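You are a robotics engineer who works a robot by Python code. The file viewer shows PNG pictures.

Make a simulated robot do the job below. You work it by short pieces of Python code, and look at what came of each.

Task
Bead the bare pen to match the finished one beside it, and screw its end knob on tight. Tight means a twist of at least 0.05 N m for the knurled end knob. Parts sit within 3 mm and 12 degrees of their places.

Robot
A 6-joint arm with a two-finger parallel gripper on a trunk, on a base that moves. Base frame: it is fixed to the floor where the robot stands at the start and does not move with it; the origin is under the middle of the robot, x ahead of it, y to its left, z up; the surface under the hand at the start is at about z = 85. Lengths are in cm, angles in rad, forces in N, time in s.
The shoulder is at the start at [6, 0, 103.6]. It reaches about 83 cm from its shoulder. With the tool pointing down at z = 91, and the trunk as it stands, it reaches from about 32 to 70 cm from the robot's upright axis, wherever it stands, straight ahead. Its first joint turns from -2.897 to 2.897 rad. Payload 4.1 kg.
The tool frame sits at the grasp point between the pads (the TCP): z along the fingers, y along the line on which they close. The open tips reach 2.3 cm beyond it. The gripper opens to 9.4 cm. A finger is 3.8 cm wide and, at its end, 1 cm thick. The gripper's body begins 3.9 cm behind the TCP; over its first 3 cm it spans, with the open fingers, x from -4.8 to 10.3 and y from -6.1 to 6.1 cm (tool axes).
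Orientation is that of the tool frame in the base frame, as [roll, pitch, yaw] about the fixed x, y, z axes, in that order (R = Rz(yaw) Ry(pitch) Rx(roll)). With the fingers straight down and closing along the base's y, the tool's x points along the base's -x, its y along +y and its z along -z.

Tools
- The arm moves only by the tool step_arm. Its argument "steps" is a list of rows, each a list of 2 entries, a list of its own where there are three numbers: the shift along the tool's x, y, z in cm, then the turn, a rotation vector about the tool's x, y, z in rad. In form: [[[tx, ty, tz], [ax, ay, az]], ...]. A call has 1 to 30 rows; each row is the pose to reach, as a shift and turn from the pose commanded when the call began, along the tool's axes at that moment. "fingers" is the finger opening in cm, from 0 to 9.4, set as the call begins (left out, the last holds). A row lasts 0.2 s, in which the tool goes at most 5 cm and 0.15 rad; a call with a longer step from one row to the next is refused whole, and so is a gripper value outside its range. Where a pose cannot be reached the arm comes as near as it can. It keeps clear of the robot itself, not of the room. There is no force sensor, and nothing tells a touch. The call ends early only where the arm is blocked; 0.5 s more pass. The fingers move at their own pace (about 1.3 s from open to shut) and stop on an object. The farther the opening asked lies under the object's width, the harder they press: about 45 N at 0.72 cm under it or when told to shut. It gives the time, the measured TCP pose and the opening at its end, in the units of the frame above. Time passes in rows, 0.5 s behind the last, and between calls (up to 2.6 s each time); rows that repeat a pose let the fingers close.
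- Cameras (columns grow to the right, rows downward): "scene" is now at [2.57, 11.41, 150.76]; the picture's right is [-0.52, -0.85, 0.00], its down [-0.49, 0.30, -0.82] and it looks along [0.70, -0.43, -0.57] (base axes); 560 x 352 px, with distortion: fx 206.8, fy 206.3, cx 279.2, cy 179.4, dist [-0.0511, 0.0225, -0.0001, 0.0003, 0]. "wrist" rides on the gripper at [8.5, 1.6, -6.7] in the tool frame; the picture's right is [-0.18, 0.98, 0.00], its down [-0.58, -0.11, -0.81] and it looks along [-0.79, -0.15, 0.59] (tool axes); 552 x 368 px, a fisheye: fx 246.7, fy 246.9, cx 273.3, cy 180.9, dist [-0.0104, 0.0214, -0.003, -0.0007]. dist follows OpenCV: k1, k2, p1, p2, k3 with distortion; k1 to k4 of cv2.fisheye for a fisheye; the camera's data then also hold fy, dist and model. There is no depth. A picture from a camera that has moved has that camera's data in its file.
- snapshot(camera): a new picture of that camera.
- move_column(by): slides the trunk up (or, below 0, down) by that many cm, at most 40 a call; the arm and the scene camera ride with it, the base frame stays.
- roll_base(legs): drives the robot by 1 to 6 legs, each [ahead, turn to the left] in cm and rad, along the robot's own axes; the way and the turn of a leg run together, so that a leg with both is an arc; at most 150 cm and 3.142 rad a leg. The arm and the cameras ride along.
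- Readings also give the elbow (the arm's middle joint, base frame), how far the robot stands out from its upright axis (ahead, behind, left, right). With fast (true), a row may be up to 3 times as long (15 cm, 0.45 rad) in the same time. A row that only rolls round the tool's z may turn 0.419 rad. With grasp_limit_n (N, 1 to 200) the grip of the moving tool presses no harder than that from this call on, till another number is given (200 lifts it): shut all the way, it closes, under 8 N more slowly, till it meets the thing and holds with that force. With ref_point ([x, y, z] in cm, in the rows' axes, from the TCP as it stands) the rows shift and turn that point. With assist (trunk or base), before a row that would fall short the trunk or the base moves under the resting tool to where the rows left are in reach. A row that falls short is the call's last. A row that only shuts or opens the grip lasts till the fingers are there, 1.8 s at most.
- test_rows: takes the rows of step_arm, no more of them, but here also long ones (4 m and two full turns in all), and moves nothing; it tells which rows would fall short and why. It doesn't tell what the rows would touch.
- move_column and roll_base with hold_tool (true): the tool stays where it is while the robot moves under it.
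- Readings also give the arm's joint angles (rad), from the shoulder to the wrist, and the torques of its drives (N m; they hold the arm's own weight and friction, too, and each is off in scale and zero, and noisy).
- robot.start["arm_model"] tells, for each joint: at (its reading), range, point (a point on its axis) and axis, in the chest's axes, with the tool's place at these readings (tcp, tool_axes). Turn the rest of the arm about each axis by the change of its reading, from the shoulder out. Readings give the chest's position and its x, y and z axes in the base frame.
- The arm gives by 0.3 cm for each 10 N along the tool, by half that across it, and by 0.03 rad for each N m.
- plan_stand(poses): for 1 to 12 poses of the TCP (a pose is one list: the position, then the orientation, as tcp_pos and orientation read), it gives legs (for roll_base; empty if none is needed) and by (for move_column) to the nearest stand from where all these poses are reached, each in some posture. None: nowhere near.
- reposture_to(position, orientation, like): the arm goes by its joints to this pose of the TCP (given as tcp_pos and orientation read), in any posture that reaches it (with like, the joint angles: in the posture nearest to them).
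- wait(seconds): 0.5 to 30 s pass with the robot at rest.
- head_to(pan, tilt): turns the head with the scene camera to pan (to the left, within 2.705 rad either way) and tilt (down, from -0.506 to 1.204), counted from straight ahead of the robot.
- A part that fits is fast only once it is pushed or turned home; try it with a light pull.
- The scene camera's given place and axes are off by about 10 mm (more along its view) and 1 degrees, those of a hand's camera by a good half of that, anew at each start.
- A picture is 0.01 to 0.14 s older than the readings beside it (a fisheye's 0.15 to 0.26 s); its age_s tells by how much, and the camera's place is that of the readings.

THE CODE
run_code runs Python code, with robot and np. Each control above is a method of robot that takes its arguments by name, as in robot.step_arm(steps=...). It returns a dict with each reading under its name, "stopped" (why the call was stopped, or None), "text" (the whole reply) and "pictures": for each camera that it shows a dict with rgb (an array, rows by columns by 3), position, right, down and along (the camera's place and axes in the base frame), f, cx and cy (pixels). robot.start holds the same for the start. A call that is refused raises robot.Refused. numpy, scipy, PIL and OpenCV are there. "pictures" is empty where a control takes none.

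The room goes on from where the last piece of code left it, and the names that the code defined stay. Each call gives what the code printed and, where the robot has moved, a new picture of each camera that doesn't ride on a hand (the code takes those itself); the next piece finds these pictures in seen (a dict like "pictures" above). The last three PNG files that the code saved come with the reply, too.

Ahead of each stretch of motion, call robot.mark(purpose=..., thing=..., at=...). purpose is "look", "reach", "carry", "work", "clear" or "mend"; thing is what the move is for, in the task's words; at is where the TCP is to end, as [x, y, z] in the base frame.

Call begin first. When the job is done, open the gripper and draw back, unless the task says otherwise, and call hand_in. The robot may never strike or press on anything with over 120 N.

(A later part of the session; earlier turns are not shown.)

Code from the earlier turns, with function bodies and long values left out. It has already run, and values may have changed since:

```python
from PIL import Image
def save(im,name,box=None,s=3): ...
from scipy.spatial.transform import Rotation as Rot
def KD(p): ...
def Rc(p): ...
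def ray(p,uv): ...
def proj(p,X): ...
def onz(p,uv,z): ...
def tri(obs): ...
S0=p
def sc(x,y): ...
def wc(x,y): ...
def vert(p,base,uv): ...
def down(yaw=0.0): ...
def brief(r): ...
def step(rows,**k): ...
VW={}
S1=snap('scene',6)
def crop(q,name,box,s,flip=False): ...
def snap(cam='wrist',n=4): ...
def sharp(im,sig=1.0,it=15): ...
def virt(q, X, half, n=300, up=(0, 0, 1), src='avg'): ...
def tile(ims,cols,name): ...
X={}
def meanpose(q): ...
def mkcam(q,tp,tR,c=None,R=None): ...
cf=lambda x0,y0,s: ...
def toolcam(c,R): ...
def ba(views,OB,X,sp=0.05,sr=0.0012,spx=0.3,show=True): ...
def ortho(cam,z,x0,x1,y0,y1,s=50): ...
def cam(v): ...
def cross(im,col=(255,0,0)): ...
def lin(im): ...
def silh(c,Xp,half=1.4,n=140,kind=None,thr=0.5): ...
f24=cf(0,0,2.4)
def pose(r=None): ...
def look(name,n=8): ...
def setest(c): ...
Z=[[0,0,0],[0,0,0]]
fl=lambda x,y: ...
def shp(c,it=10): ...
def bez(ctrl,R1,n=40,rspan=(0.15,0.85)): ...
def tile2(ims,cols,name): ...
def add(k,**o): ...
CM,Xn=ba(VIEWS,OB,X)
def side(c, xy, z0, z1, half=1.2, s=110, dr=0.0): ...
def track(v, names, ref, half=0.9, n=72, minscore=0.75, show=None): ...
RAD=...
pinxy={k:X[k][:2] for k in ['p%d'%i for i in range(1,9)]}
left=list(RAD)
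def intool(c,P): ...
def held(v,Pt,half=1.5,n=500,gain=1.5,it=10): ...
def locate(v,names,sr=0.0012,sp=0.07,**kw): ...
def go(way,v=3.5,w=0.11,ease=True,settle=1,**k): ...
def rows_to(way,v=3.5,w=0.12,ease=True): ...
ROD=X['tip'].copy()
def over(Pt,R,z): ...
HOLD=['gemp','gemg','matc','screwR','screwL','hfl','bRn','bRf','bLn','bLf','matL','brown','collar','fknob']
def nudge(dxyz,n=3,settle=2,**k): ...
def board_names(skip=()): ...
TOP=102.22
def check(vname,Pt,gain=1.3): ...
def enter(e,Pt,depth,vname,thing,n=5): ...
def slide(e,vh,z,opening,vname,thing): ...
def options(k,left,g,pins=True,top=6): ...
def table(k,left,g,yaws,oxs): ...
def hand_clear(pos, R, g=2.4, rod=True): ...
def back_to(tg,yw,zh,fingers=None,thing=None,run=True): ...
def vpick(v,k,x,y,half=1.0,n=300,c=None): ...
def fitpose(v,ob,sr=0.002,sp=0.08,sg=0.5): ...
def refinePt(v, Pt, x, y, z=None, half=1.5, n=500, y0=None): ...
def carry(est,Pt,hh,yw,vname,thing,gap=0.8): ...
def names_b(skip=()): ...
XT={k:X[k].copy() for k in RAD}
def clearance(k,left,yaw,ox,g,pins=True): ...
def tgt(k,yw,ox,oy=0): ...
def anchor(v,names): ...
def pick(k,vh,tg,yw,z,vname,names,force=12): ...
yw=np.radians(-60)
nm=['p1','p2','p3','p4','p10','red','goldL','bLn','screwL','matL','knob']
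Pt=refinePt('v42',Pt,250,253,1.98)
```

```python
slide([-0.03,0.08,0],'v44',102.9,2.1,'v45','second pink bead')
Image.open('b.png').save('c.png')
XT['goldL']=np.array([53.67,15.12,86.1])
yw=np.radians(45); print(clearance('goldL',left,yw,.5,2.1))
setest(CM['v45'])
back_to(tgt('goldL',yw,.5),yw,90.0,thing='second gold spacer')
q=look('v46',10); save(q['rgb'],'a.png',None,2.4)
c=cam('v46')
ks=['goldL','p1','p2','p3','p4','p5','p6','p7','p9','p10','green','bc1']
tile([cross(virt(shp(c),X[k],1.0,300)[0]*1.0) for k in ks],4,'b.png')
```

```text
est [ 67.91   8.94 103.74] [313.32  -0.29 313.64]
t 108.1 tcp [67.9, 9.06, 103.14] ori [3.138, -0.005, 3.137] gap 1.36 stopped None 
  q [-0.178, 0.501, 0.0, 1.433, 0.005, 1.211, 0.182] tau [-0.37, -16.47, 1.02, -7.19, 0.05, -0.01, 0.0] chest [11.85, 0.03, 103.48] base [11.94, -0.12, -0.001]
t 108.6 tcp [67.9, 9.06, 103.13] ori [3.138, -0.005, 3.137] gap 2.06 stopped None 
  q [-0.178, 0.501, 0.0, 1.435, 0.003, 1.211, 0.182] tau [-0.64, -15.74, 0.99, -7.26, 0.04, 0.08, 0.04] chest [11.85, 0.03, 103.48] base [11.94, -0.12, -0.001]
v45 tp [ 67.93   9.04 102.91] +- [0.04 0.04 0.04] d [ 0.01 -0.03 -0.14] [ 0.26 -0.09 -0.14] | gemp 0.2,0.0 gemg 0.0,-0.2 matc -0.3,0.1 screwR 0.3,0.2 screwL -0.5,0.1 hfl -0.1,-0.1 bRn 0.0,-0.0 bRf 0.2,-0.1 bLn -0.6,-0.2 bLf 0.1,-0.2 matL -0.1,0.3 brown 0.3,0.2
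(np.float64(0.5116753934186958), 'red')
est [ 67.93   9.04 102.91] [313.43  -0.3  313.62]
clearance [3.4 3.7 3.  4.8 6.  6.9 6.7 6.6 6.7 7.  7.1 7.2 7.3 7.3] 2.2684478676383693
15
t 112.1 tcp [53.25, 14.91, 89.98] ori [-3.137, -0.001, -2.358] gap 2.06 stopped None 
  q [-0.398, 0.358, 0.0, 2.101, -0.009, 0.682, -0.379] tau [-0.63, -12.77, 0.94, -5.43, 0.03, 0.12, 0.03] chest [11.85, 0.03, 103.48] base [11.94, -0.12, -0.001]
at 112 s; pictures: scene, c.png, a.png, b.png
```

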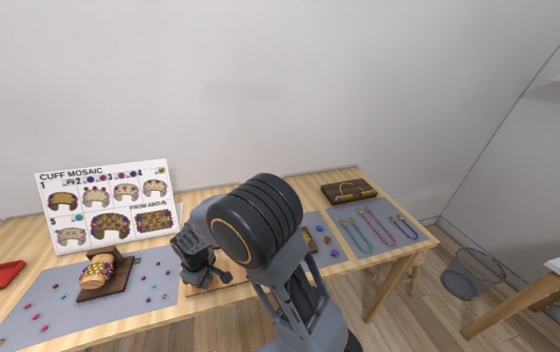

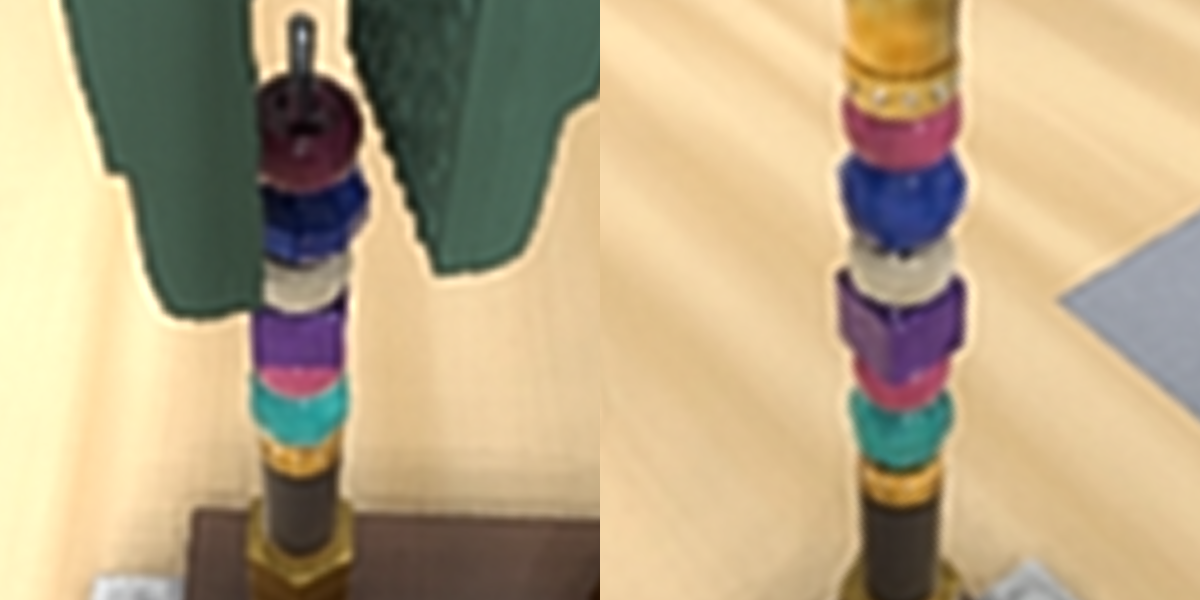

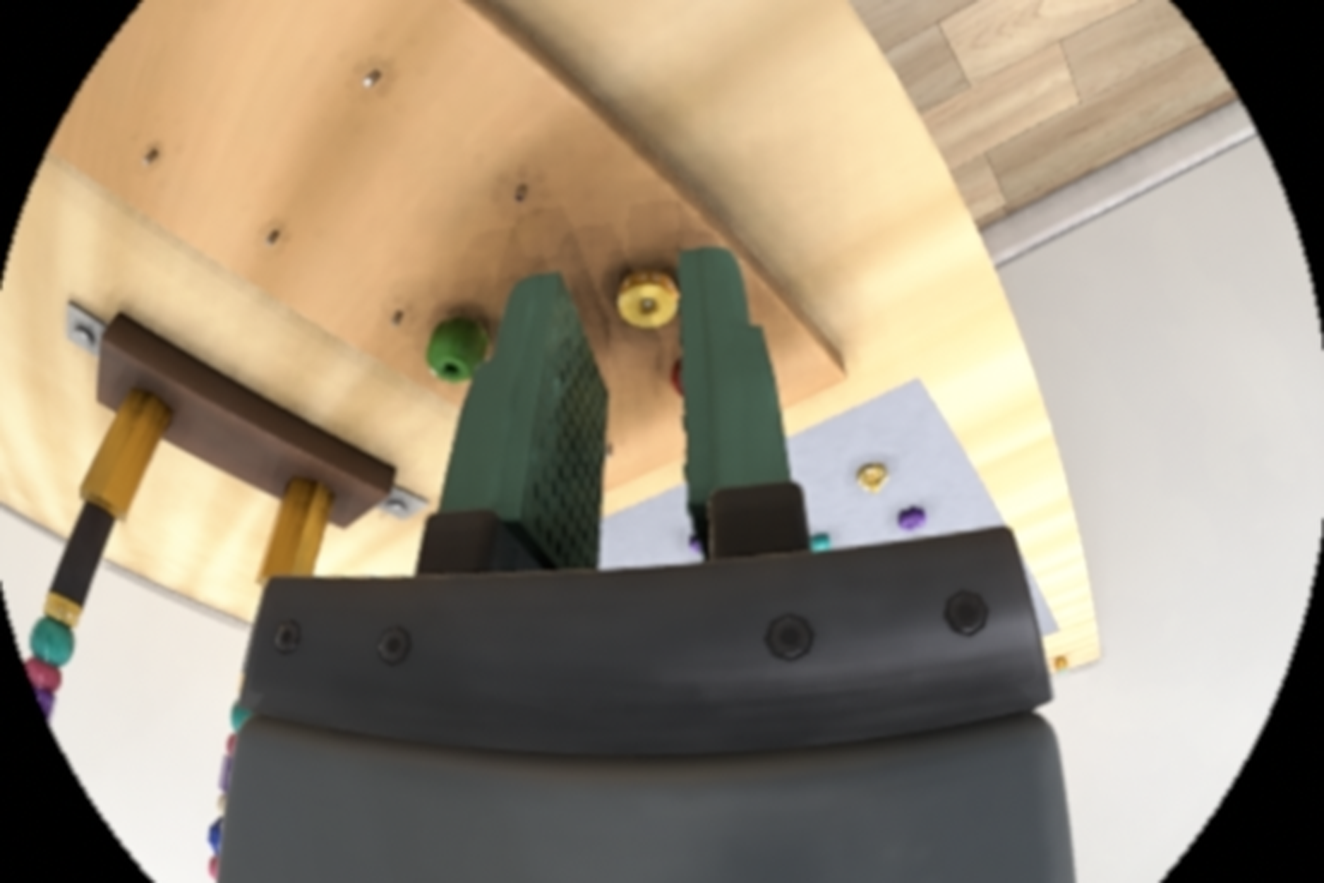

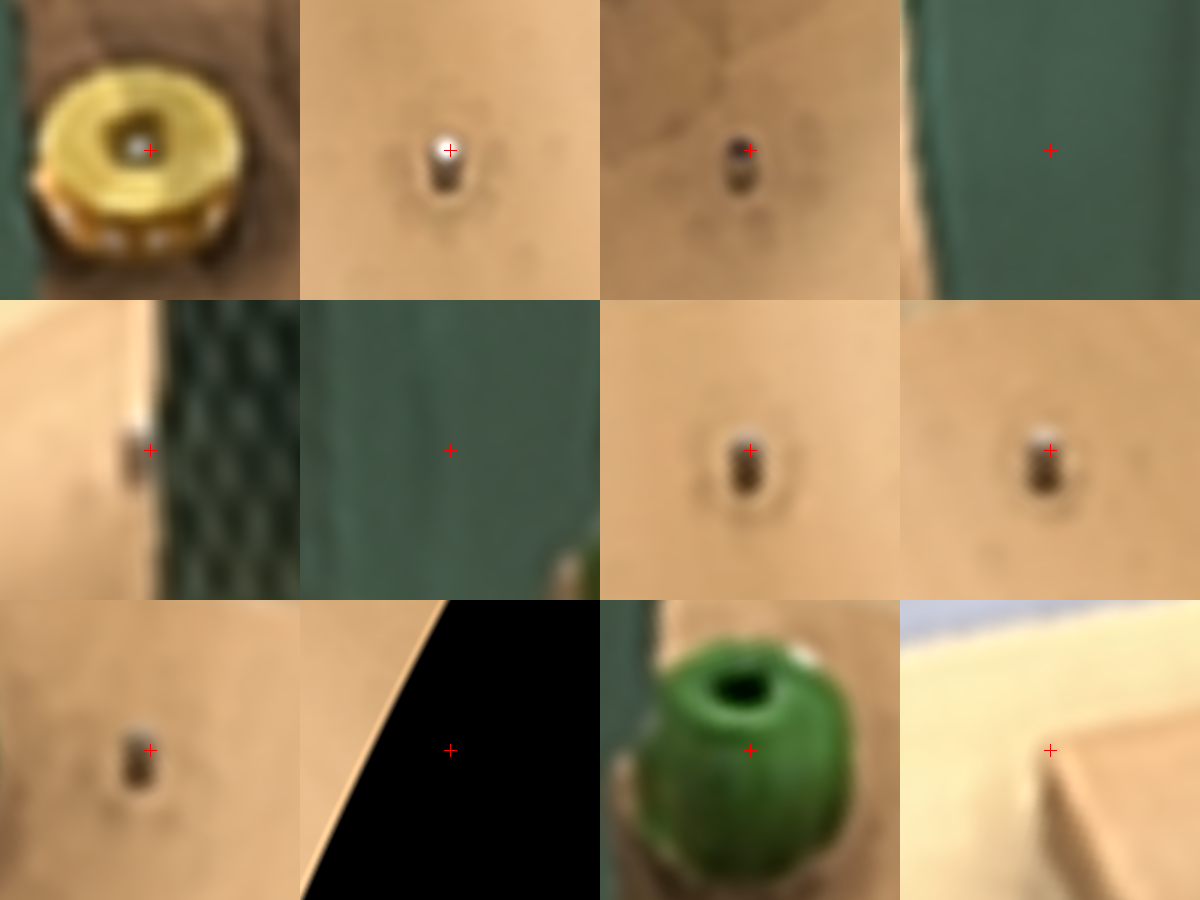

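```python
ob={k:vpick('v46',k,*u) for k,u in {'p1':(446,164),'p2':(741,165),'p6':(746,463),'p7':(1044,460),'p9':(139,758),'p4':(137,457),'bc1':(1043,742)}.items()}
ug=vpick('v46','goldL',140,140)
c=fitpose('v46',ob); g=onz(c,ug,86.32); print(g); XT['goldL']=np.r_[g[:2],86.1]
nm=['p1','p2','p6','p7','p9','screwR','screwL','bc1','hfl']; anchor('v46',nm)
Pt=pick('goldL','v46',tgt('goldL',yw,.5),yw,88.2,'v47',nm)
Pt[1]=0
tile([held('v47',Pt,gain=1.5)],1,'b.png')
```

```text
v46 tp [53.34 14.75 89.94] d [ 0.06 -0.06  0.03] [-0.06  0.    0.03] | p1 -0.1,0.2 p2 -0.1,0.9 p6 0.0,0.2 p7 -0.1,-0.6 p9 -0.1,-0.3 p4 -0.1,0.1 bc1 0.3,-1.0
[53.67 15.12 86.32]
est [53.34 14.75 89.94] [-313.77   -0.16 -235.69]
t 113.0 tcp [53.23, 14.81, 88.26] ori [-3.137, -0.001, -2.358] gap 2.06 stopped None 
  q [-0.396, 0.398, 0.0, 2.108, -0.009, 0.635, -0.379] tau [-0.29, -13.02, 0.99, -4.98, 0.1, 0.05, -0.01] chest [11.85, 0.03, 103.48] base [11.94, -0.12, -0.001]
t 114.2 tcp [53.27, 14.82, 88.26] ori [-3.137, -0.001, -2.358] gap 1.22 stopped None 
  q [-0.396, 0.398, 0.0, 2.107, -0.009, 0.635, -0.38] tau [-0.85, -12.29, 1.0, -5.32, -0.02, 0.08, 0.09] chest [11.85, 0.03, 103.48] base [11.94, -0.12, -0.001]
v47 tp [53.32 14.71 88.26] +- [0.02 0.02 0.02] d [ 0.01 -0.07  0.02] [ 0.18  0.09 -0.05] | p6 -0.1,0.1 p9 -0.1,0.1 screwR 0.4,-0.4 screwL 0.2,-0.8 bc1 0.1,0.0 hfl -5.6,3.0
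in tool [-0.54  0.04  2.16]
at 114 s; pictures: scene, b.png
```

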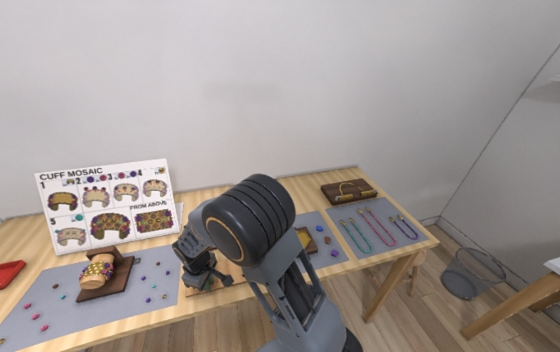

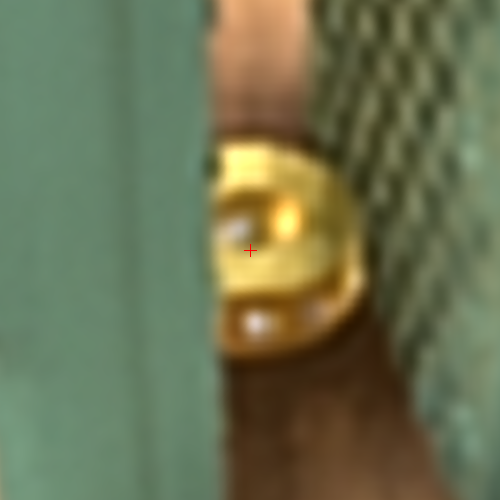

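```python
Pt=np.array([-0.54,0,2.16])
e=carry(CM['v47'],Pt,.25,0.0,'v48','second gold spacer',gap=0.95)
left.remove('goldL')
```

```text
est [53.32 14.71 88.26] [-313.94    0.02 -235.77]
clearance [7.3 7.1 6.8 6.7 6.7 7.4 8.1 6.9 5.7 4.5 3.4 2.5 1.8 1. ] 1.0299999999999985
15
t 117.7 tcp [67.85, 9.09, 105.56] ori [-3.14, -0.004, 3.139] gap 1.21 stopped None 
  q [-0.18, 0.482, 0.0, 1.386, -0.002, 1.279, 0.183] tau [-0.8, -16.27, 1.02, -7.18, 0.04, 0.01, 0.04] chest [11.85, 0.03, 103.48] base [11.94, -0.12, -0.001]
v48 tp [ 67.93   9.05 105.48] +- [0.04 0.04 0.03] d [ 0.03 -0.   -0.04] [ 0.36 -0.11 -0.07] | gemp 0.1,-0.0 gemg 0.1,-0.2 matc -0.3,-0.0 screwR 0.3,0.2 screwL -0.3,0.1 hfl -0.1,-0.3 bRn -0.2,0.1 bRf 0.4,-0.1 bLn -0.7,0.1 bLf 0.3,-0.3 matL 0.1,0.2 brown 0.1,0.0
rod - bead [0.08 0.02 1.23]
at 118 s; pictures: scene, b.png
```

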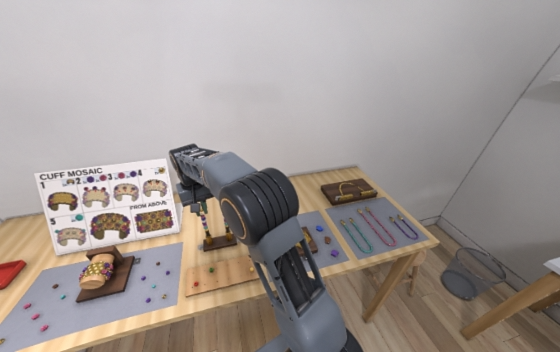

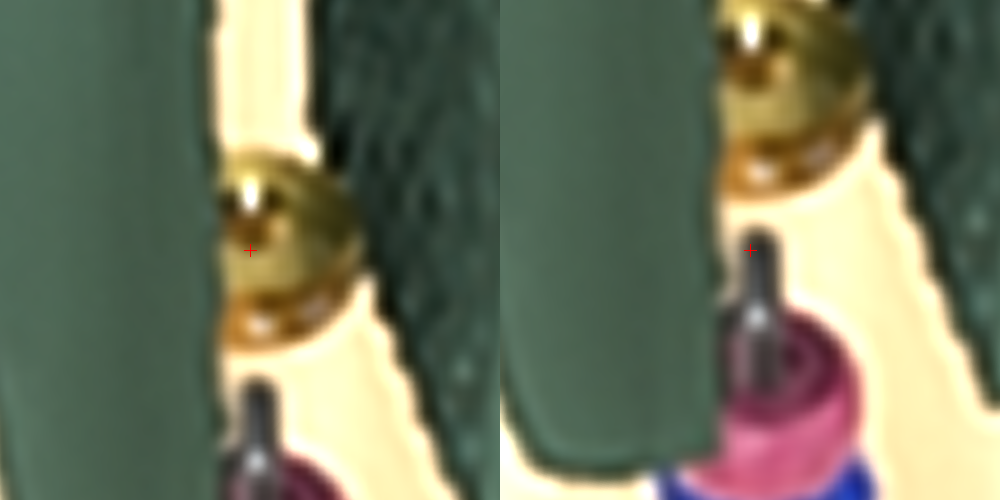

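```python
e=enter([0.01,-0.02],Pt,1.75,'v49','second gold spacer',n=6)
```

```text
t 119.4 tcp [67.85, 9.13, 103.88] ori [-3.138, -0.004, 3.139] gap 1.21 stopped None 
  q [-0.182, 0.492, 0.0, 1.421, -0.002, 1.234, 0.185] tau [-0.79, -15.62, 1.01, -7.22, 0.05, -0.02, 0.05] chest [11.85, 0.03, 103.48] base [11.94, -0.12, -0.001]
v49 tp [ 67.85   9.13 103.77] +- [0.04 0.04 0.03] d [ 0.    0.02 -0.04] [ 0.37 -0.06 -0.01] | gemp 0.1,0.0 gemg 0.1,-0.1 matc -0.3,0.1 screwR 0.3,0.2 screwL -0.1,0.1 hfl -0.1,-0.2 bRn -0.1,0.1 bRf 0.3,-0.2 bLn -0.6,-0.1 bLf 0.1,-0.3 matL -0.0,0.4 brown 0.2,0.1
rod - bead [ 0.01 -0.05 -0.48]
at 119 s; pictures: scene, b.png
```

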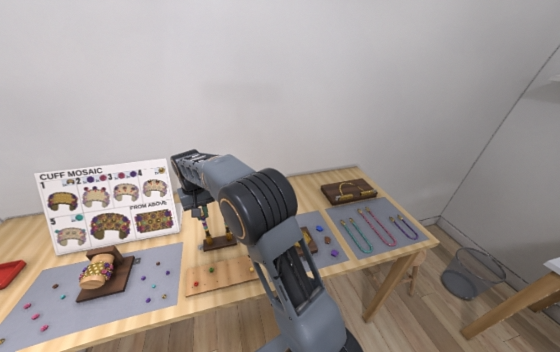

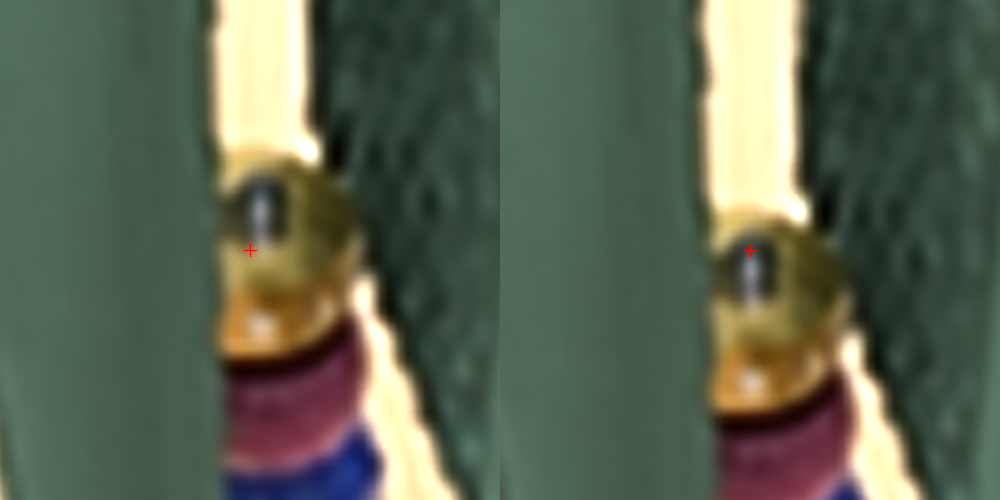

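```python
robot.mark(purpose='clear',thing='second gold spacer',at=[67.85,9.13,103.8])
step([Z],fingers=2.1)
look('v50',16); c=locate('v50',HOLD[:-2],sr=0.002)
tile([side(shp(c),ROD[:2]+[0.02,-.04],92.5,104,s=80,dr=.65),side(shp(c),X['fteal'][:2],92.5,104,s=80,dr=.65)],2,'c.png')
# card edge
P0=onz(CM['v14'],f24(845,332),84.85); print('card corner',P0, onz(CM['v4'],f24(848,226),84.85))
print('card edge',tri([(S0,np.array([162.5,146.])),(S1,np.array([165.5,158.]))]),onz(S0,[175,214],85))
for u in [(835,545)]:
    d=ray(CM['v14'],f24(*u)); o=CM['v14']['position']; nrm=np.array([np.sin(np.radians(15)),np.cos(np.radians(15)),0]); t=(P0-o)@nrm/(d@nrm); print('edge point',o+t*d)
for u in [(855,540)]:
    d=ray(CM['v4'],f24(*u)); o=CM['v4']['position']; t=(P0-o)@nrm/(d@nrm); print('edge point',o+t*d)
ims=[side(shp(CM[v]),X['knob'][:2],85,88.4,s=130) for v in ['v6','v16','v36','v3']]
tile(ims,4,'a.png')
for v in ['v6','v16','v36','v3']:
    d=X['knob']-CM[v]['position']; print(v,np.degrees(np.arctan2(d[1],d[0])),np.degrees(np.arctan2(-d[2],np.hypot(*d[:2]))))
print(X['knob'],pinxy['p11'])
```

```text
t 120.2 tcp [67.85, 9.14, 103.85] ori [-3.138, -0.004, 3.139] gap 2.12 stopped None 
  q [-0.182, 0.492, 0.0, 1.421, -0.002, 1.234, 0.185] tau [-0.64, -15.96, 1.01, -7.32, 0.06, 0.09, 0.04] chest [11.85, 0.03, 103.48] base [11.94, -0.12, -0.001]
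v50 tp [ 67.86   9.14 103.74] +- [0.04 0.04 0.03] d [ 0.01  0.02 -0.04] [ 0.39 -0.07 -0.01] | gemp 0.0,-0.0 gemg 0.2,-0.1 matc -0.4,0.1 screwR 0.2,0.2 screwL -0.0,0.1 hfl -0.1,-0.2 bRn 0.1,0.0 bRf 0.1,-0.2 bLn -0.6,-0.2 bLf 0.1,-0.3 matL -0.0,0.4 brown 0.3,0.1
card corner [80.91 18.12 84.85] [80.94 18.19 84.85]
card edge (array([ 93.85,  12.75, 113.52]), [array([-0.3,  0. ]), array([ 0.3, -0.1])]) [83.78 17.03 85.  ]
edge point [85.82 16.81 94.4 ]
edge point [ 89.41  15.84 100.78]
v6 -56.90364783863827 50.102976725591525
v16 -66.67006093967053 42.941452392221876
v36 75.6481961895811 66.5324135184735
v3 -66.39948735058057 35.589164434349485
[50.46  0.06 86.43] [49.74  0.48]
at 120 s; pictures: scene, c.png, a.png
```

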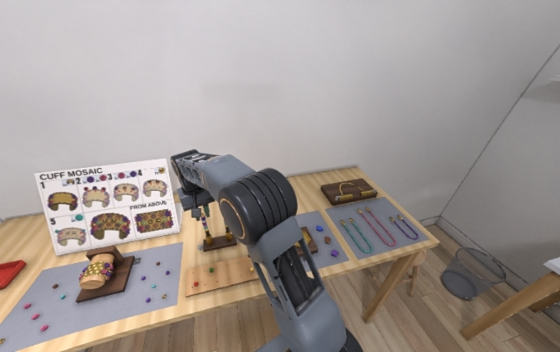

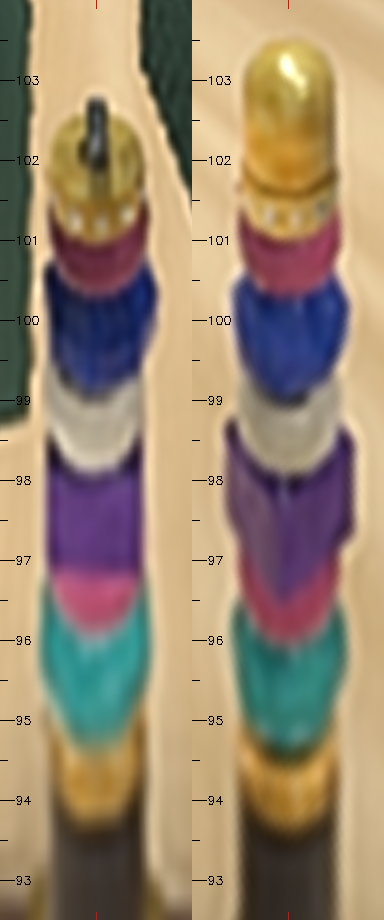

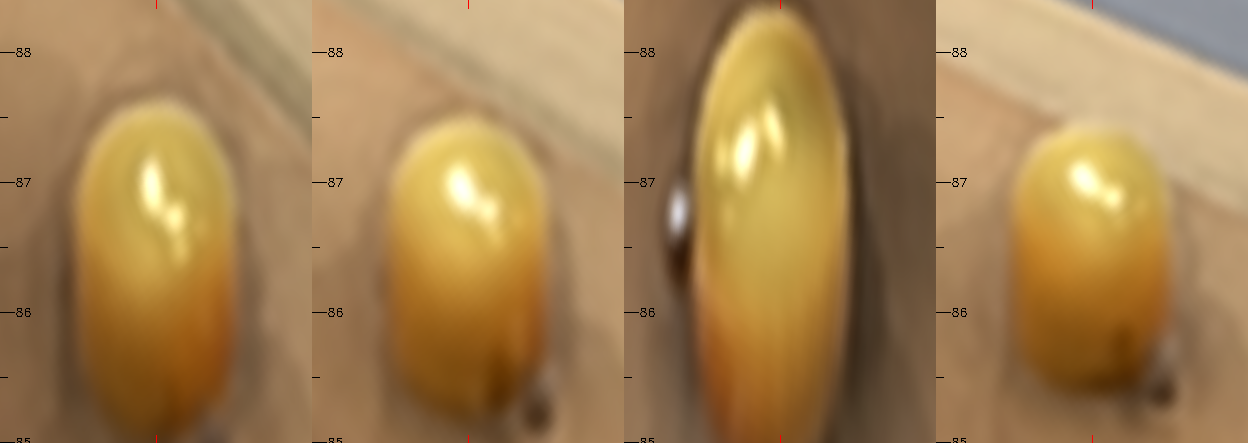

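```python
def rows_trap(way,v=3.0,w=0.14,ra=2.5,rd=4):
    p0,R0=pose()
    P=[p0]+[np.array(a,float) for a,b in way]; Rs=[R0]+[b for a,b in way]
    c=[max(np.linalg.norm(P[i+1]-P[i])/v,(Rs[i].inv()*Rs[i+1]).magnitude()/w,1e-6) for i in range(len(way))]
    T=np.r_[0,np.cumsum(c)]; n=int(np.ceil(T[-1]+(ra+rd)/2))
    k=np.arange(n)+.5; sp=np.minimum(1,np.minimum(k/ra,(n-k)/rd)); s=np.cumsum(sp); s*=T[-1]/s[-1]
    rows=[]
    for t in s:
        i=min(np.searchsorted(T,t,side='right')-1,len(way)-1); f=(t-T[i])/c[i]
        pp=P[i]+(P[i+1]-P[i])*f; RR=Rs[i]*Rot.from_rotvec((Rs[i].inv()*Rs[i+1]).as_rotvec()*f)
        rows.append([R0.inv().apply(pp-p0).tolist(),(R0.inv()*RR).as_rotvec().tolist()])
    return rows
XT['knob']=np.array([50.42,0.14,86.6]); RAD['knob']=.61
yw=np.radians(152); print(clearance('knob',left,yw,0,2.1))
setest(CM['v50']); p0,R0=pose(); tg=XT['knob'][:2]
way=bez([[63,9.1,108],[51,2,110],[tg[0],tg[1],100],[tg[0],tg[1],90.5]],down(yw),n=60,rspan=(0.06,0.92))
cl=[hand_clear(a,b,rod=np.linalg.norm(a[:2]-p0[:2])>2.5) for a,b in way]; print(np.round(cl[::3],1),min(cl))
print(np.array([np.r_[w[0],w[1].as_euler('xyz')[2]] for w in way])[:12])
rows=rows_trap(way); print(len(rows))
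print(robot.test_rows(steps=rows[:30])['text'])
```

```text
(np.float64(0.41220081746203463), 'p11')
est [ 67.86   9.14 103.74] [313.99  -0.25 313.93]
[3.5 3.3 1.1 2.4 3.  3.5 4.3 5.2 6.2 7.4 7.7 7.6 7.1 6.2 5.1 4.  2.9 2.5
 2.6 2.6] 1.0543764286134265
[[ 67.53   9.13 104.02   3.14]
 [ 67.17   9.09 104.29   3.14]
 [ 66.79   9.03 104.56   3.14]
 [ 66.4    8.96 104.81   3.14]
 [ 65.99   8.86 105.05  -3.14]
 [ 65.56   8.75 105.27  -3.13]
 [ 65.12   8.62 105.49  -3.11]
 [ 64.67   8.48 105.69  -3.09]
 [ 64.22   8.32 105.87  -3.06]
 [ 63.75   8.15 106.04  -3.03]
 [ 63.28   7.97 106.19  -3.  ]
 [ 62.81   7.78 106.33  -2.96]]
25
every row is in reach
at 120 s; pictures: scene
```

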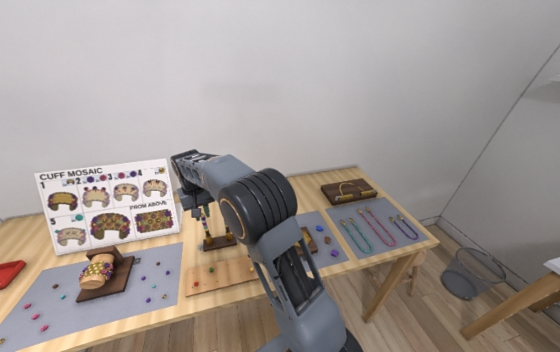

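```python
robot.mark(purpose='reach',thing='end knob',at=[50.42,0.14,88.45])
step(rows+[rows[-1]]*2)
q=look('v51',12); save(q['rgb'],'a.png',None,2.4)
c=cam('v51')
ks=['knob','p1','p2','p6','p7','p8','p10','p11','p9','green','bc1','red']
tile([cross(virt(shp(c),XT[k] if k=='knob' else X[k],1.0,300)[0]*1.0) for k in ks],4,'b.png')
```

```text
t 125.7 tcp [50.33, 0.12, 90.57] ori [3.137, 0.004, -0.488] gap 2.12 stopped None 
  q [-0.003, 0.206, 0.0, 2.307, -0.002, 0.634, -2.649] tau [-0.67, -10.43, 0.96, -5.26, 0.04, 0.08, 0.04] chest [11.85, 0.02, 103.48] base [11.94, -0.12, -0.001]
at 126 s; pictures: scene, a.png, b.png
```

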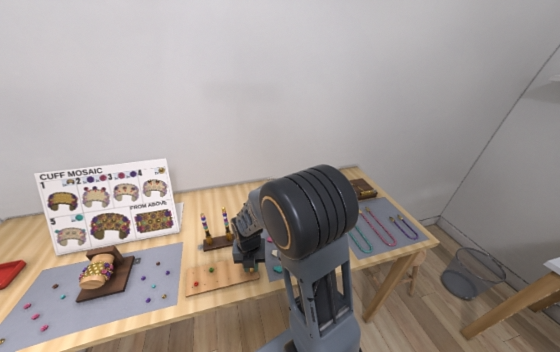

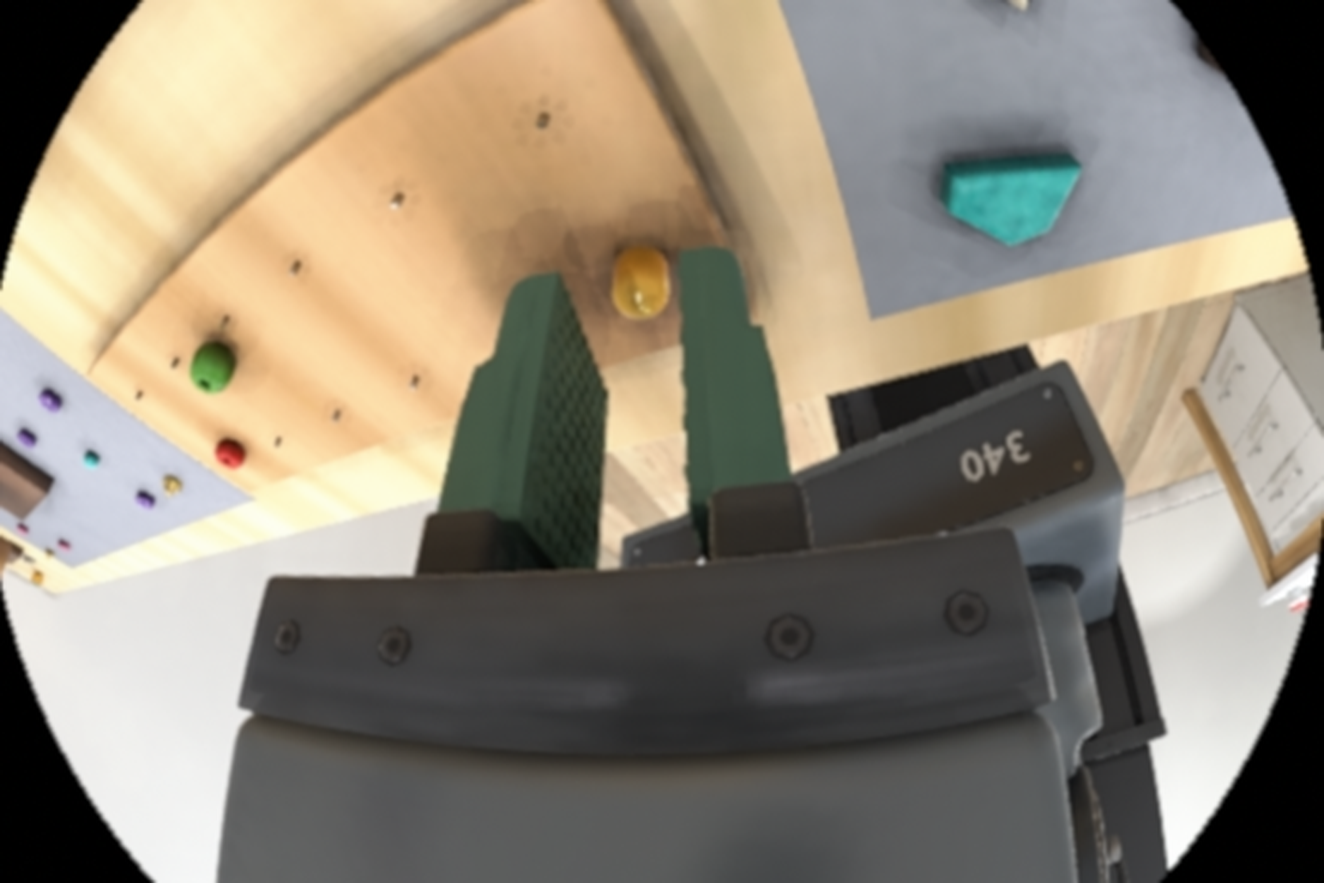

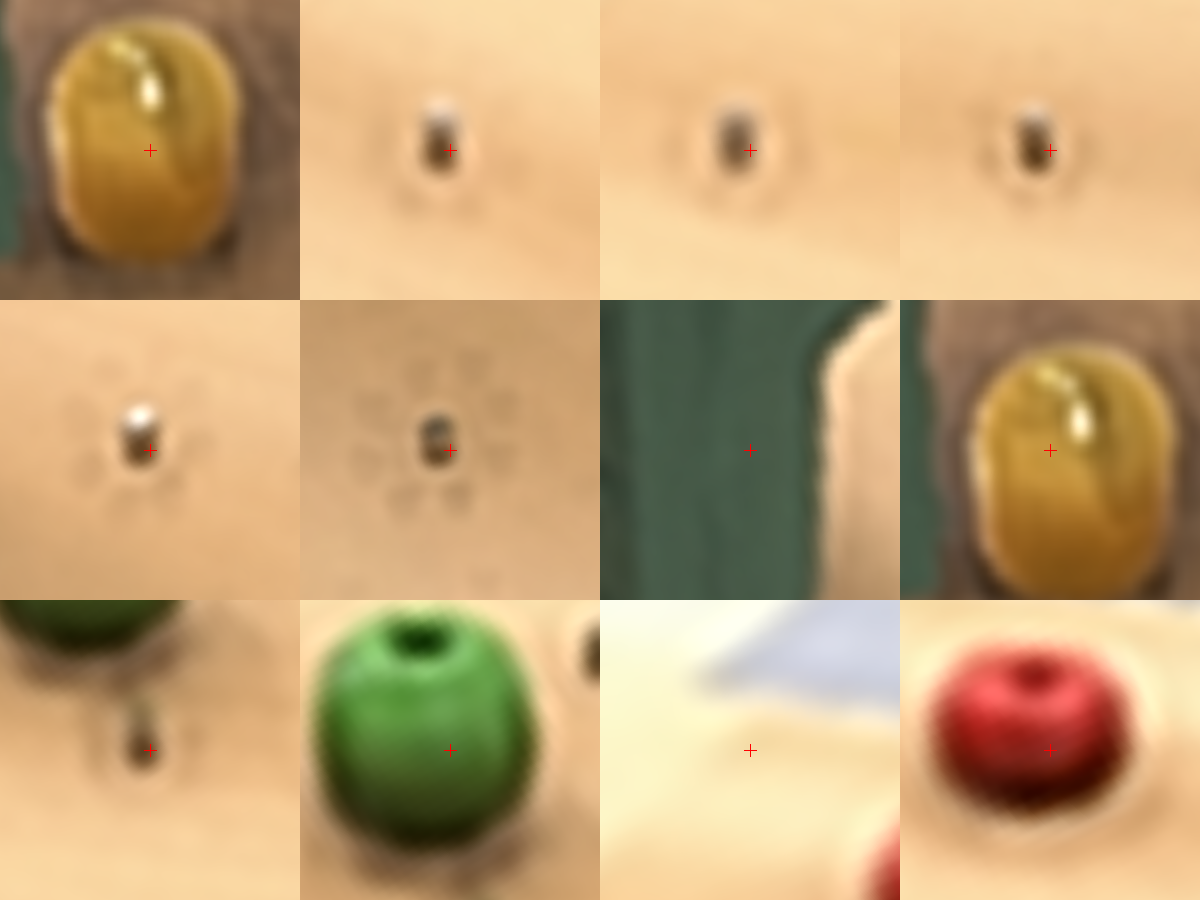

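```python
ob={k:vpick('v51',k,*u) for k,u in {'p1':(440,138),'p2':(737,138),'p6':(1035,138),'p7':(141,435),'p8':(437,440),'p9':(142,737)}.items()}
uk=vpick('v51',XT['knob'],144,140); ubot=vpick('v51',XT['knob'],144,264)
c=fitpose('v51',ob)
def line2(c,u):
    d=ray(c,u)[:2]; d/=np.linalg.norm(d); n=np.array([-d[1],d[0]]); return n,n@c['position'][:2]
Ls=[line2(c,uk)]
for v in ['v6','v16','v3']: Ls.append(line2(CM[v],proj(CM[v],X['knob'])))
d=np.array([np.cos(np.radians(165.6)),np.sin(np.radians(165.6)),0])
Ls+=[line2(CM['v36'],proj(CM['v36'],X['knob']+.06*d))]*2
A=np.array([l[0] for l in Ls]); b=np.array([l[1] for l in Ls]); k2=np.linalg.lstsq(A,b,rcond=None)[0]; print(k2,A@k2-b)
pb=onz(c,ubot,85.9); dd_=pb[:2]-c['position'][:2]; dd_/=np.linalg.norm(dd_); print('from base edge',pb[:2]+.58*dd_)
print(vert(c,np.r_[k2,0],uk))
nm=['p1','p2','p6','p7','p8','p9','green','red']; anchor('v51',nm)
```

```text
v51 tp [50.52  0.08 90.5 ] d [ 0.08 -0.01 -0.08] [-0.01  0.03  0.  ] | p1 0.0,0.2 p2 -0.2,0.1 p6 -0.2,-0.3 p7 0.6,-0.3 p8 -0.4,0.1 p9 0.4,0.1
[50.42  0.14] [ 0.    0.01 -0.   -0.   -0.   -0.  ]
from base edge [50.41  0.16]
[50.43  0.15 86.54]
at 126 s; pictures: none, as the robot has not moved
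```

```python
setest(CM['v51']); KB=np.array([50.42,0.14,85.9])
go([([KB[0],KB[1],89.3],down(yw)),([KB[0],KB[1],88.45],down(yw))],v=1.0,settle=2)
look('v52',12); c=locate('v52',nm,sr=0.002); Pb=intool(c,KB); print('knob base in tool',Pb)
tile([held('v52',Pb-[0,0,.65],gain=1.3)],1,'b.png')
```

```text
est [50.52  0.08 90.5 ] [313.65   0.5  -48.73]
t 126.8 tcp [50.39, 0.12, 88.5] ori [-3.138, -0.006, -0.49] gap 2.12 stopped None 
  q [-0.003, 0.258, 0.0, 2.325, 0.003, 0.552, -2.653] tau [-0.57, -10.8, 1.01, -4.67, 0.1, 0.04, 0.03] chest [11.86, 0.02, 103.48] base [11.94, -0.12, -0.001]
v52 tp [50.42  0.23 88.41] +- [0.01 0.03 0.03] d [ 0.09  0.08 -0.03] [-0.12 -0.01  0.08] | p1 0.2,0.0 p2 0.1,0.1 p6 0.0,-0.1 p7 -0.0,-0.4 p8 -0.2,0.2 p9 -1.0,1.0 green 0.0,-0.3 red 0.3,-0.2
knob base in tool [0.03 0.09 2.51]
at 127 s; pictures: scene, b.png
```

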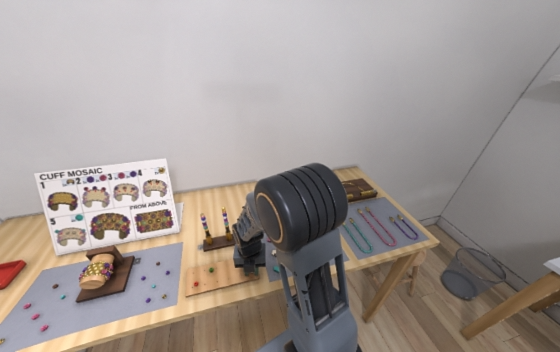

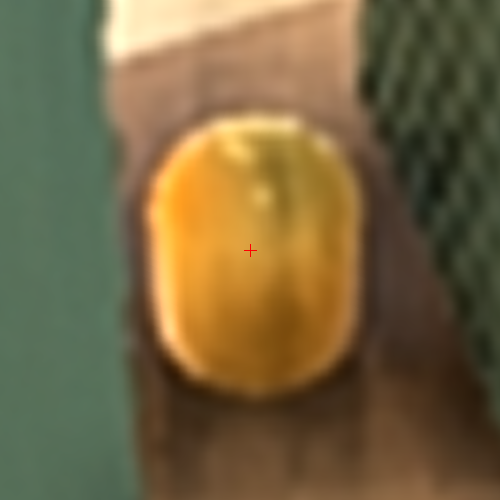

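```python
step([Z],fingers=0,grasp_limit_n=15)
look('v53',12); c=locate('v53',nm,sr=0.002); Pb=intool(c,KB); print('knob base in tool',Pb)
Pb[1]=0
tile([held('v53',Pb-[0,0,.65],gain=1.5)],1,'b.png')
```

```text
t 128.2 tcp [50.38, 0.14, 88.49] ori [-3.138, -0.006, -0.49] gap 1.16 stopped None 
  q [-0.005, 0.258, 0.0, 2.327, 0.002, 0.552, -2.651] tau [-0.65, -10.23, 0.92, -4.8, 0.03, 0.01, 0.03] chest [11.85, 0.03, 103.48] base [11.94, -0.12, -0.001]
v53 tp [50.43  0.17 88.42] +- [0.01 0.02 0.03] d [ 0.11 -0.   -0.02] [-0.04 -0.03  0.11] | p1 0.0,-0.0 p2 0.1,0.1 p6 0.2,-0.1 p7 -0.2,-0.1 p8 -0.0,0.0 p9 -0.9,1.2 green 0.1,-0.1 red 0.2,-0.1
knob base in tool [-0.    0.04  2.52]
at 128 s; pictures: scene, b.png
```

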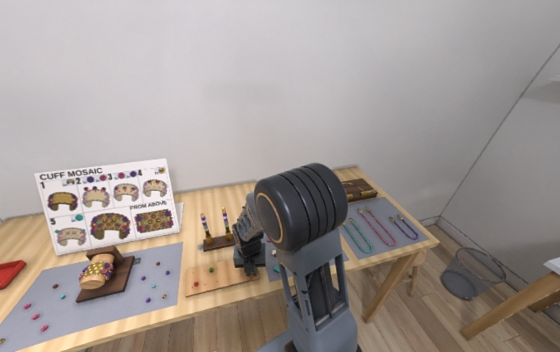

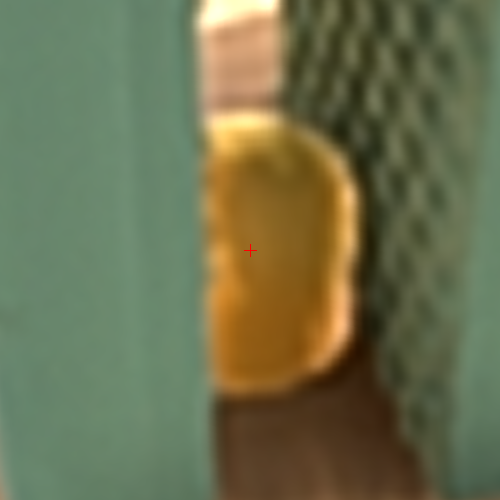

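```python
Pt=np.array([0.02,0,1.87]); yk=np.radians(170)
ROD0=ROD.copy(); ROD=np.array([68.41,9.04,102.09])
setest(CM['v53']); p0,R0=pose()
T=over(Pt,down(yk),TOP+0.85+2.52)
way=bez([[p0[0],p0[1],103],[54,4,112],T+[-2,-.9,2.8],T],down(yk),rspan=(0.2,0.8))
cl=[hand_clear(a,b,g=1.5) for a,b in way]; print('clearance',np.round(cl[::3],1),min(cl)); assert min(cl)>0.55
robot.mark(purpose='carry',thing='end knob',at=T.tolist())
rows=rows_to(way,3.2,0.135); print(len(rows)); step(rows+[rows[-1]]*2)
left.remove('knob')
q=look('v54',16); save(q['rgb'],'a.png',None,2.4); c=cam('v54')
ks=['screwR','screwL','bRn','bRf','bLn','bLf','hfl','p4','p5','p6','p7','p8']
tile([cross(virt(shp(c),X[k],1.0,300)[0]*1.0) for k in ks],4,'c.png')
tile([held('v54',Pt,gain=1.3),cross(virt(shp(c),ROD,1.5,500)[0]*1.3)],2,'b.png')
```

```text
est [50.43  0.17 88.42] [-313.87   -0.48  -48.78]
clearance [2.6 2.4 2.2 2.1 3.9 5.8 7.3 6.4 4.9 3.6 3.  2.7 1.9 1. ] 1.0399999999999903
16
t 131.9 tcp [68.28, 9.08, 105.78] ori [3.14, 0.0, -0.176] gap 1.16 stopped None 
  q [-0.176, 0.49, 0.0, 1.363, 0.0, 1.29, -2.789] tau [-0.58, -16.45, 0.96, -7.16, 0.03, -0.06, 0.04] chest [11.85, 0.03, 103.48] base [11.94, -0.12, -0.001]
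at 132 s; pictures: scene, a.png, c.png, b.png
```

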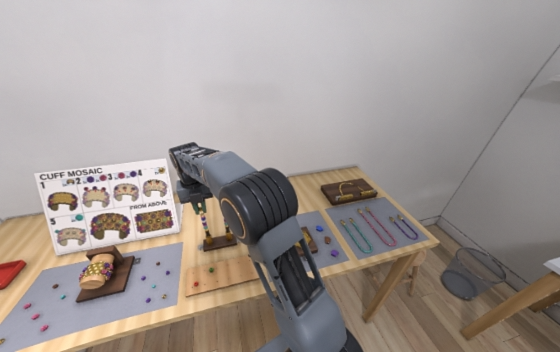

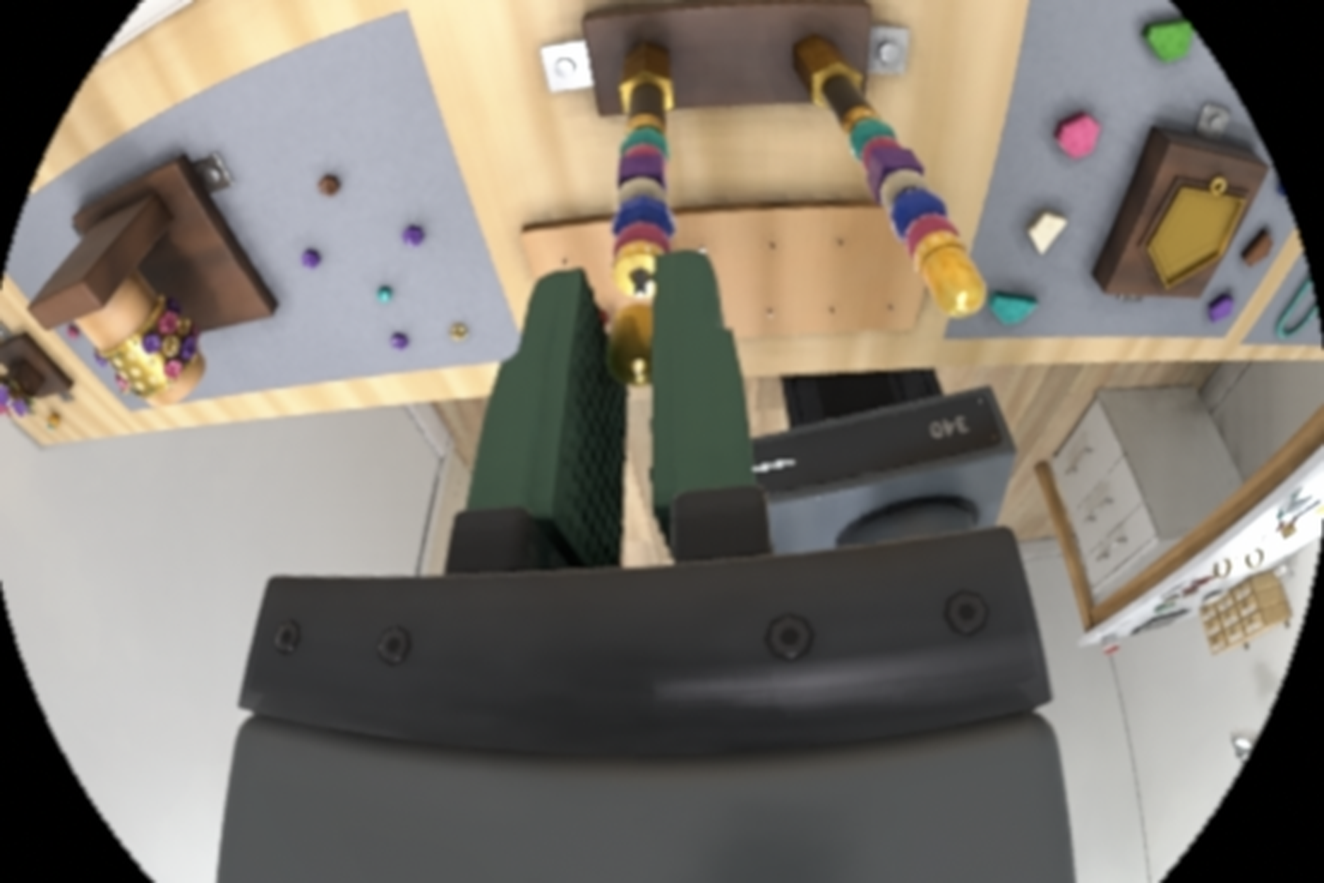

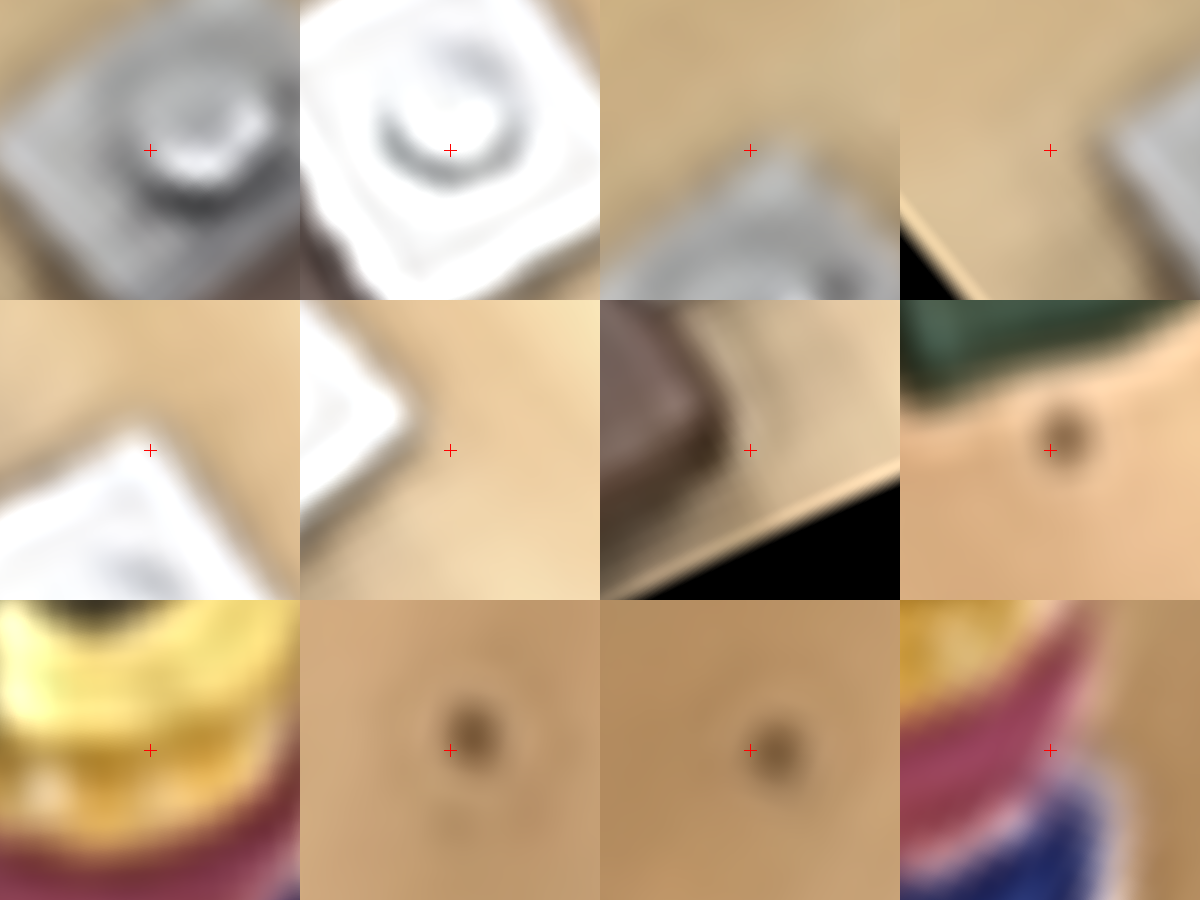

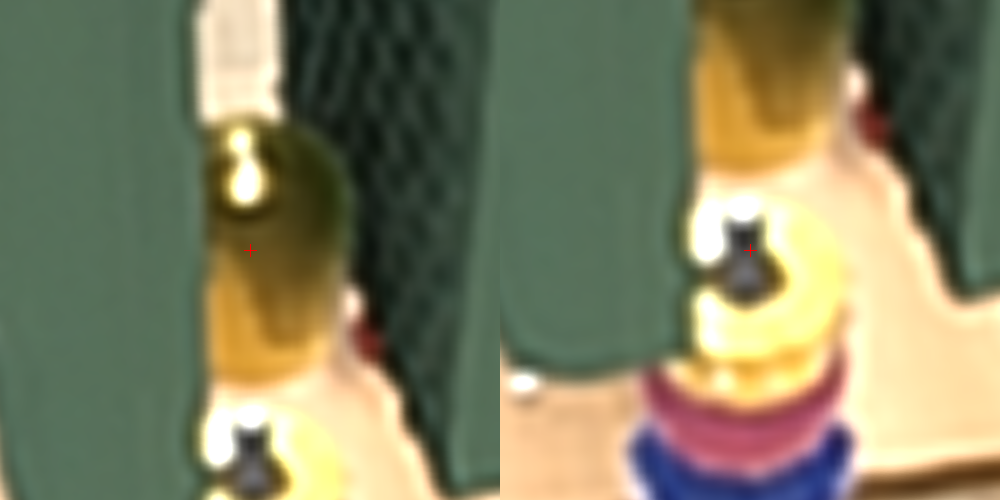

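```python
c=cam('v54'); print(c['tp'])
tile([cross(virt(shp(c,20),ROD,0.8,500)[0]*0.9), cross(virt(shp(c),X['fknob'],1.5,500)[0]*1.0)],2,'b.png')
ut=vpick('v54',ROD,244,236,1.5,500); uh=vpick('v54',ROD,244,277,1.5,500)
ob={k:vpick('v54',k,*u) for k,u in {'screwR':(196,122),'screwL':(453,110),'bRn':(787,128),'bRf':(1095,135),'bLn':(138,415),'bLf':(420,412),'p4':(1064,437),'p6':(473,735),'p7':(777,750)}.items()}
c0=c
c=fitpose('v54',ob,sr=0.004,sp=0.06,sg=0.6)
for cc in (c0,c):
    print(onz(cc,ut,102.09),intool(cc,onz(cc,ut,102.09))-Pt, intool(cc,onz(cc,uh,101.52))-Pt)
```

```text
[ 68.28   9.05 105.75]
v54 tp [ 68.43   9.   105.76] d [ 0.14 -0.05  0.01] [-0.32 -0.29  0.46] | screwR -0.2,-0.8 screwL 0.9,-0.3 bRn -0.3,-0.2 bRf 0.0,-0.3 bLn -0.1,-0.3 bLf -0.5,-1.0 p4 0.3,1.0 p6 0.1,0.7 p7 0.3,1.3
[ 68.3    9.05 102.09] [-0.   -0.01  1.79] [-0.14 -0.05  2.36]
[ 68.45   8.99 102.09] [-0.01 -0.02  1.8 ] [-0.14 -0.05  2.37]
at 132 s; pictures: b.png
```

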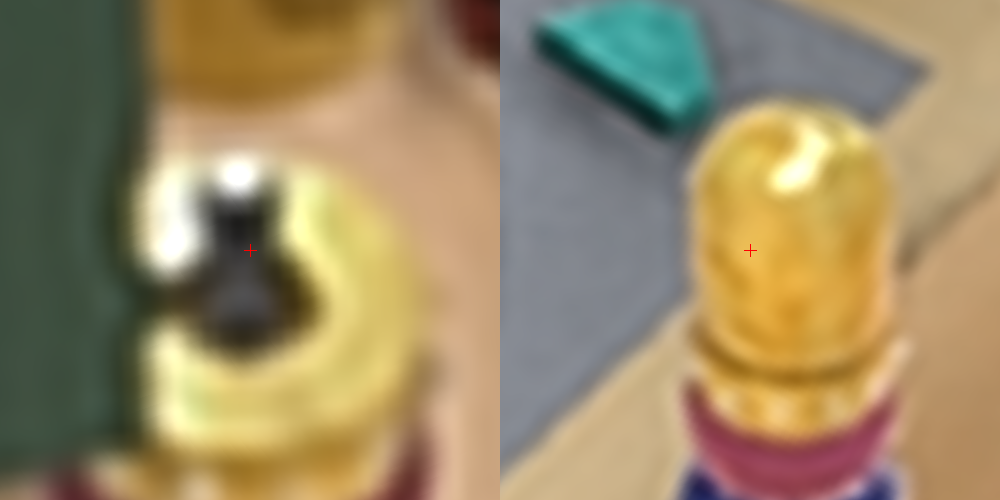

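```python
nmk=['screwR','screwL','bRn','bRf','bLn','bLf','p4','p6','p7','gemp','gemg','brown','matL','fknob']; anchor('v54',nmk)
p0,R0=pose(); robot.mark(purpose='work',thing='end knob onto the rod',at=[68.25,9.06,104.55])
step([[[-0.05,-0.03,z],[0,0,0]] for z in (.3,.6,.85,1.05,1.2,1.2,1.2)])
def kcheck(v,prev,names=nmk):
    look(v,16); c=locate(v,names,sr=0.004,sp=0.1)
    tile([held(prev,Pt+[0,0,.5],gain=1.2),held(v,Pt+[0,0,.5],gain=1.2)],2,'b.png'); return c
c=kcheck('v55','v54')
```

```text
t 133.4 tcp [68.29, 9.05, 104.53] ori [3.14, 0.0, -0.176] gap 1.16 stopped None 
  q [-0.176, 0.499, 0.0, 1.389, 0.0, 1.255, -2.789] tau [-0.97, -15.75, 0.95, -7.71, 0.01, 0.06, 0.06] chest [11.86, 0.03, 103.48] base [11.94, -0.12, -0.001]
v55 tp [ 68.39   8.94 104.55] +- [0.04 0.02 0.03] d [ 0.1  -0.07  0.01] [-0.3  -0.34  0.59] | screwR -0.1,0.1 screwL 0.2,0.0 bRn -0.1,0.0 bRf 0.1,-0.0 bLn 0.1,-0.1 bLf -0.1,-0.0 p4 -1.5,5.6 p6 0.3,0.8 p7 -0.3,-0.4 gemp -0.2,-0.2 gemg 0.7,-0.2 brown 0.2,-0.2 fknob 0.0,0.0
at 133 s; pictures: scene, b.png
```

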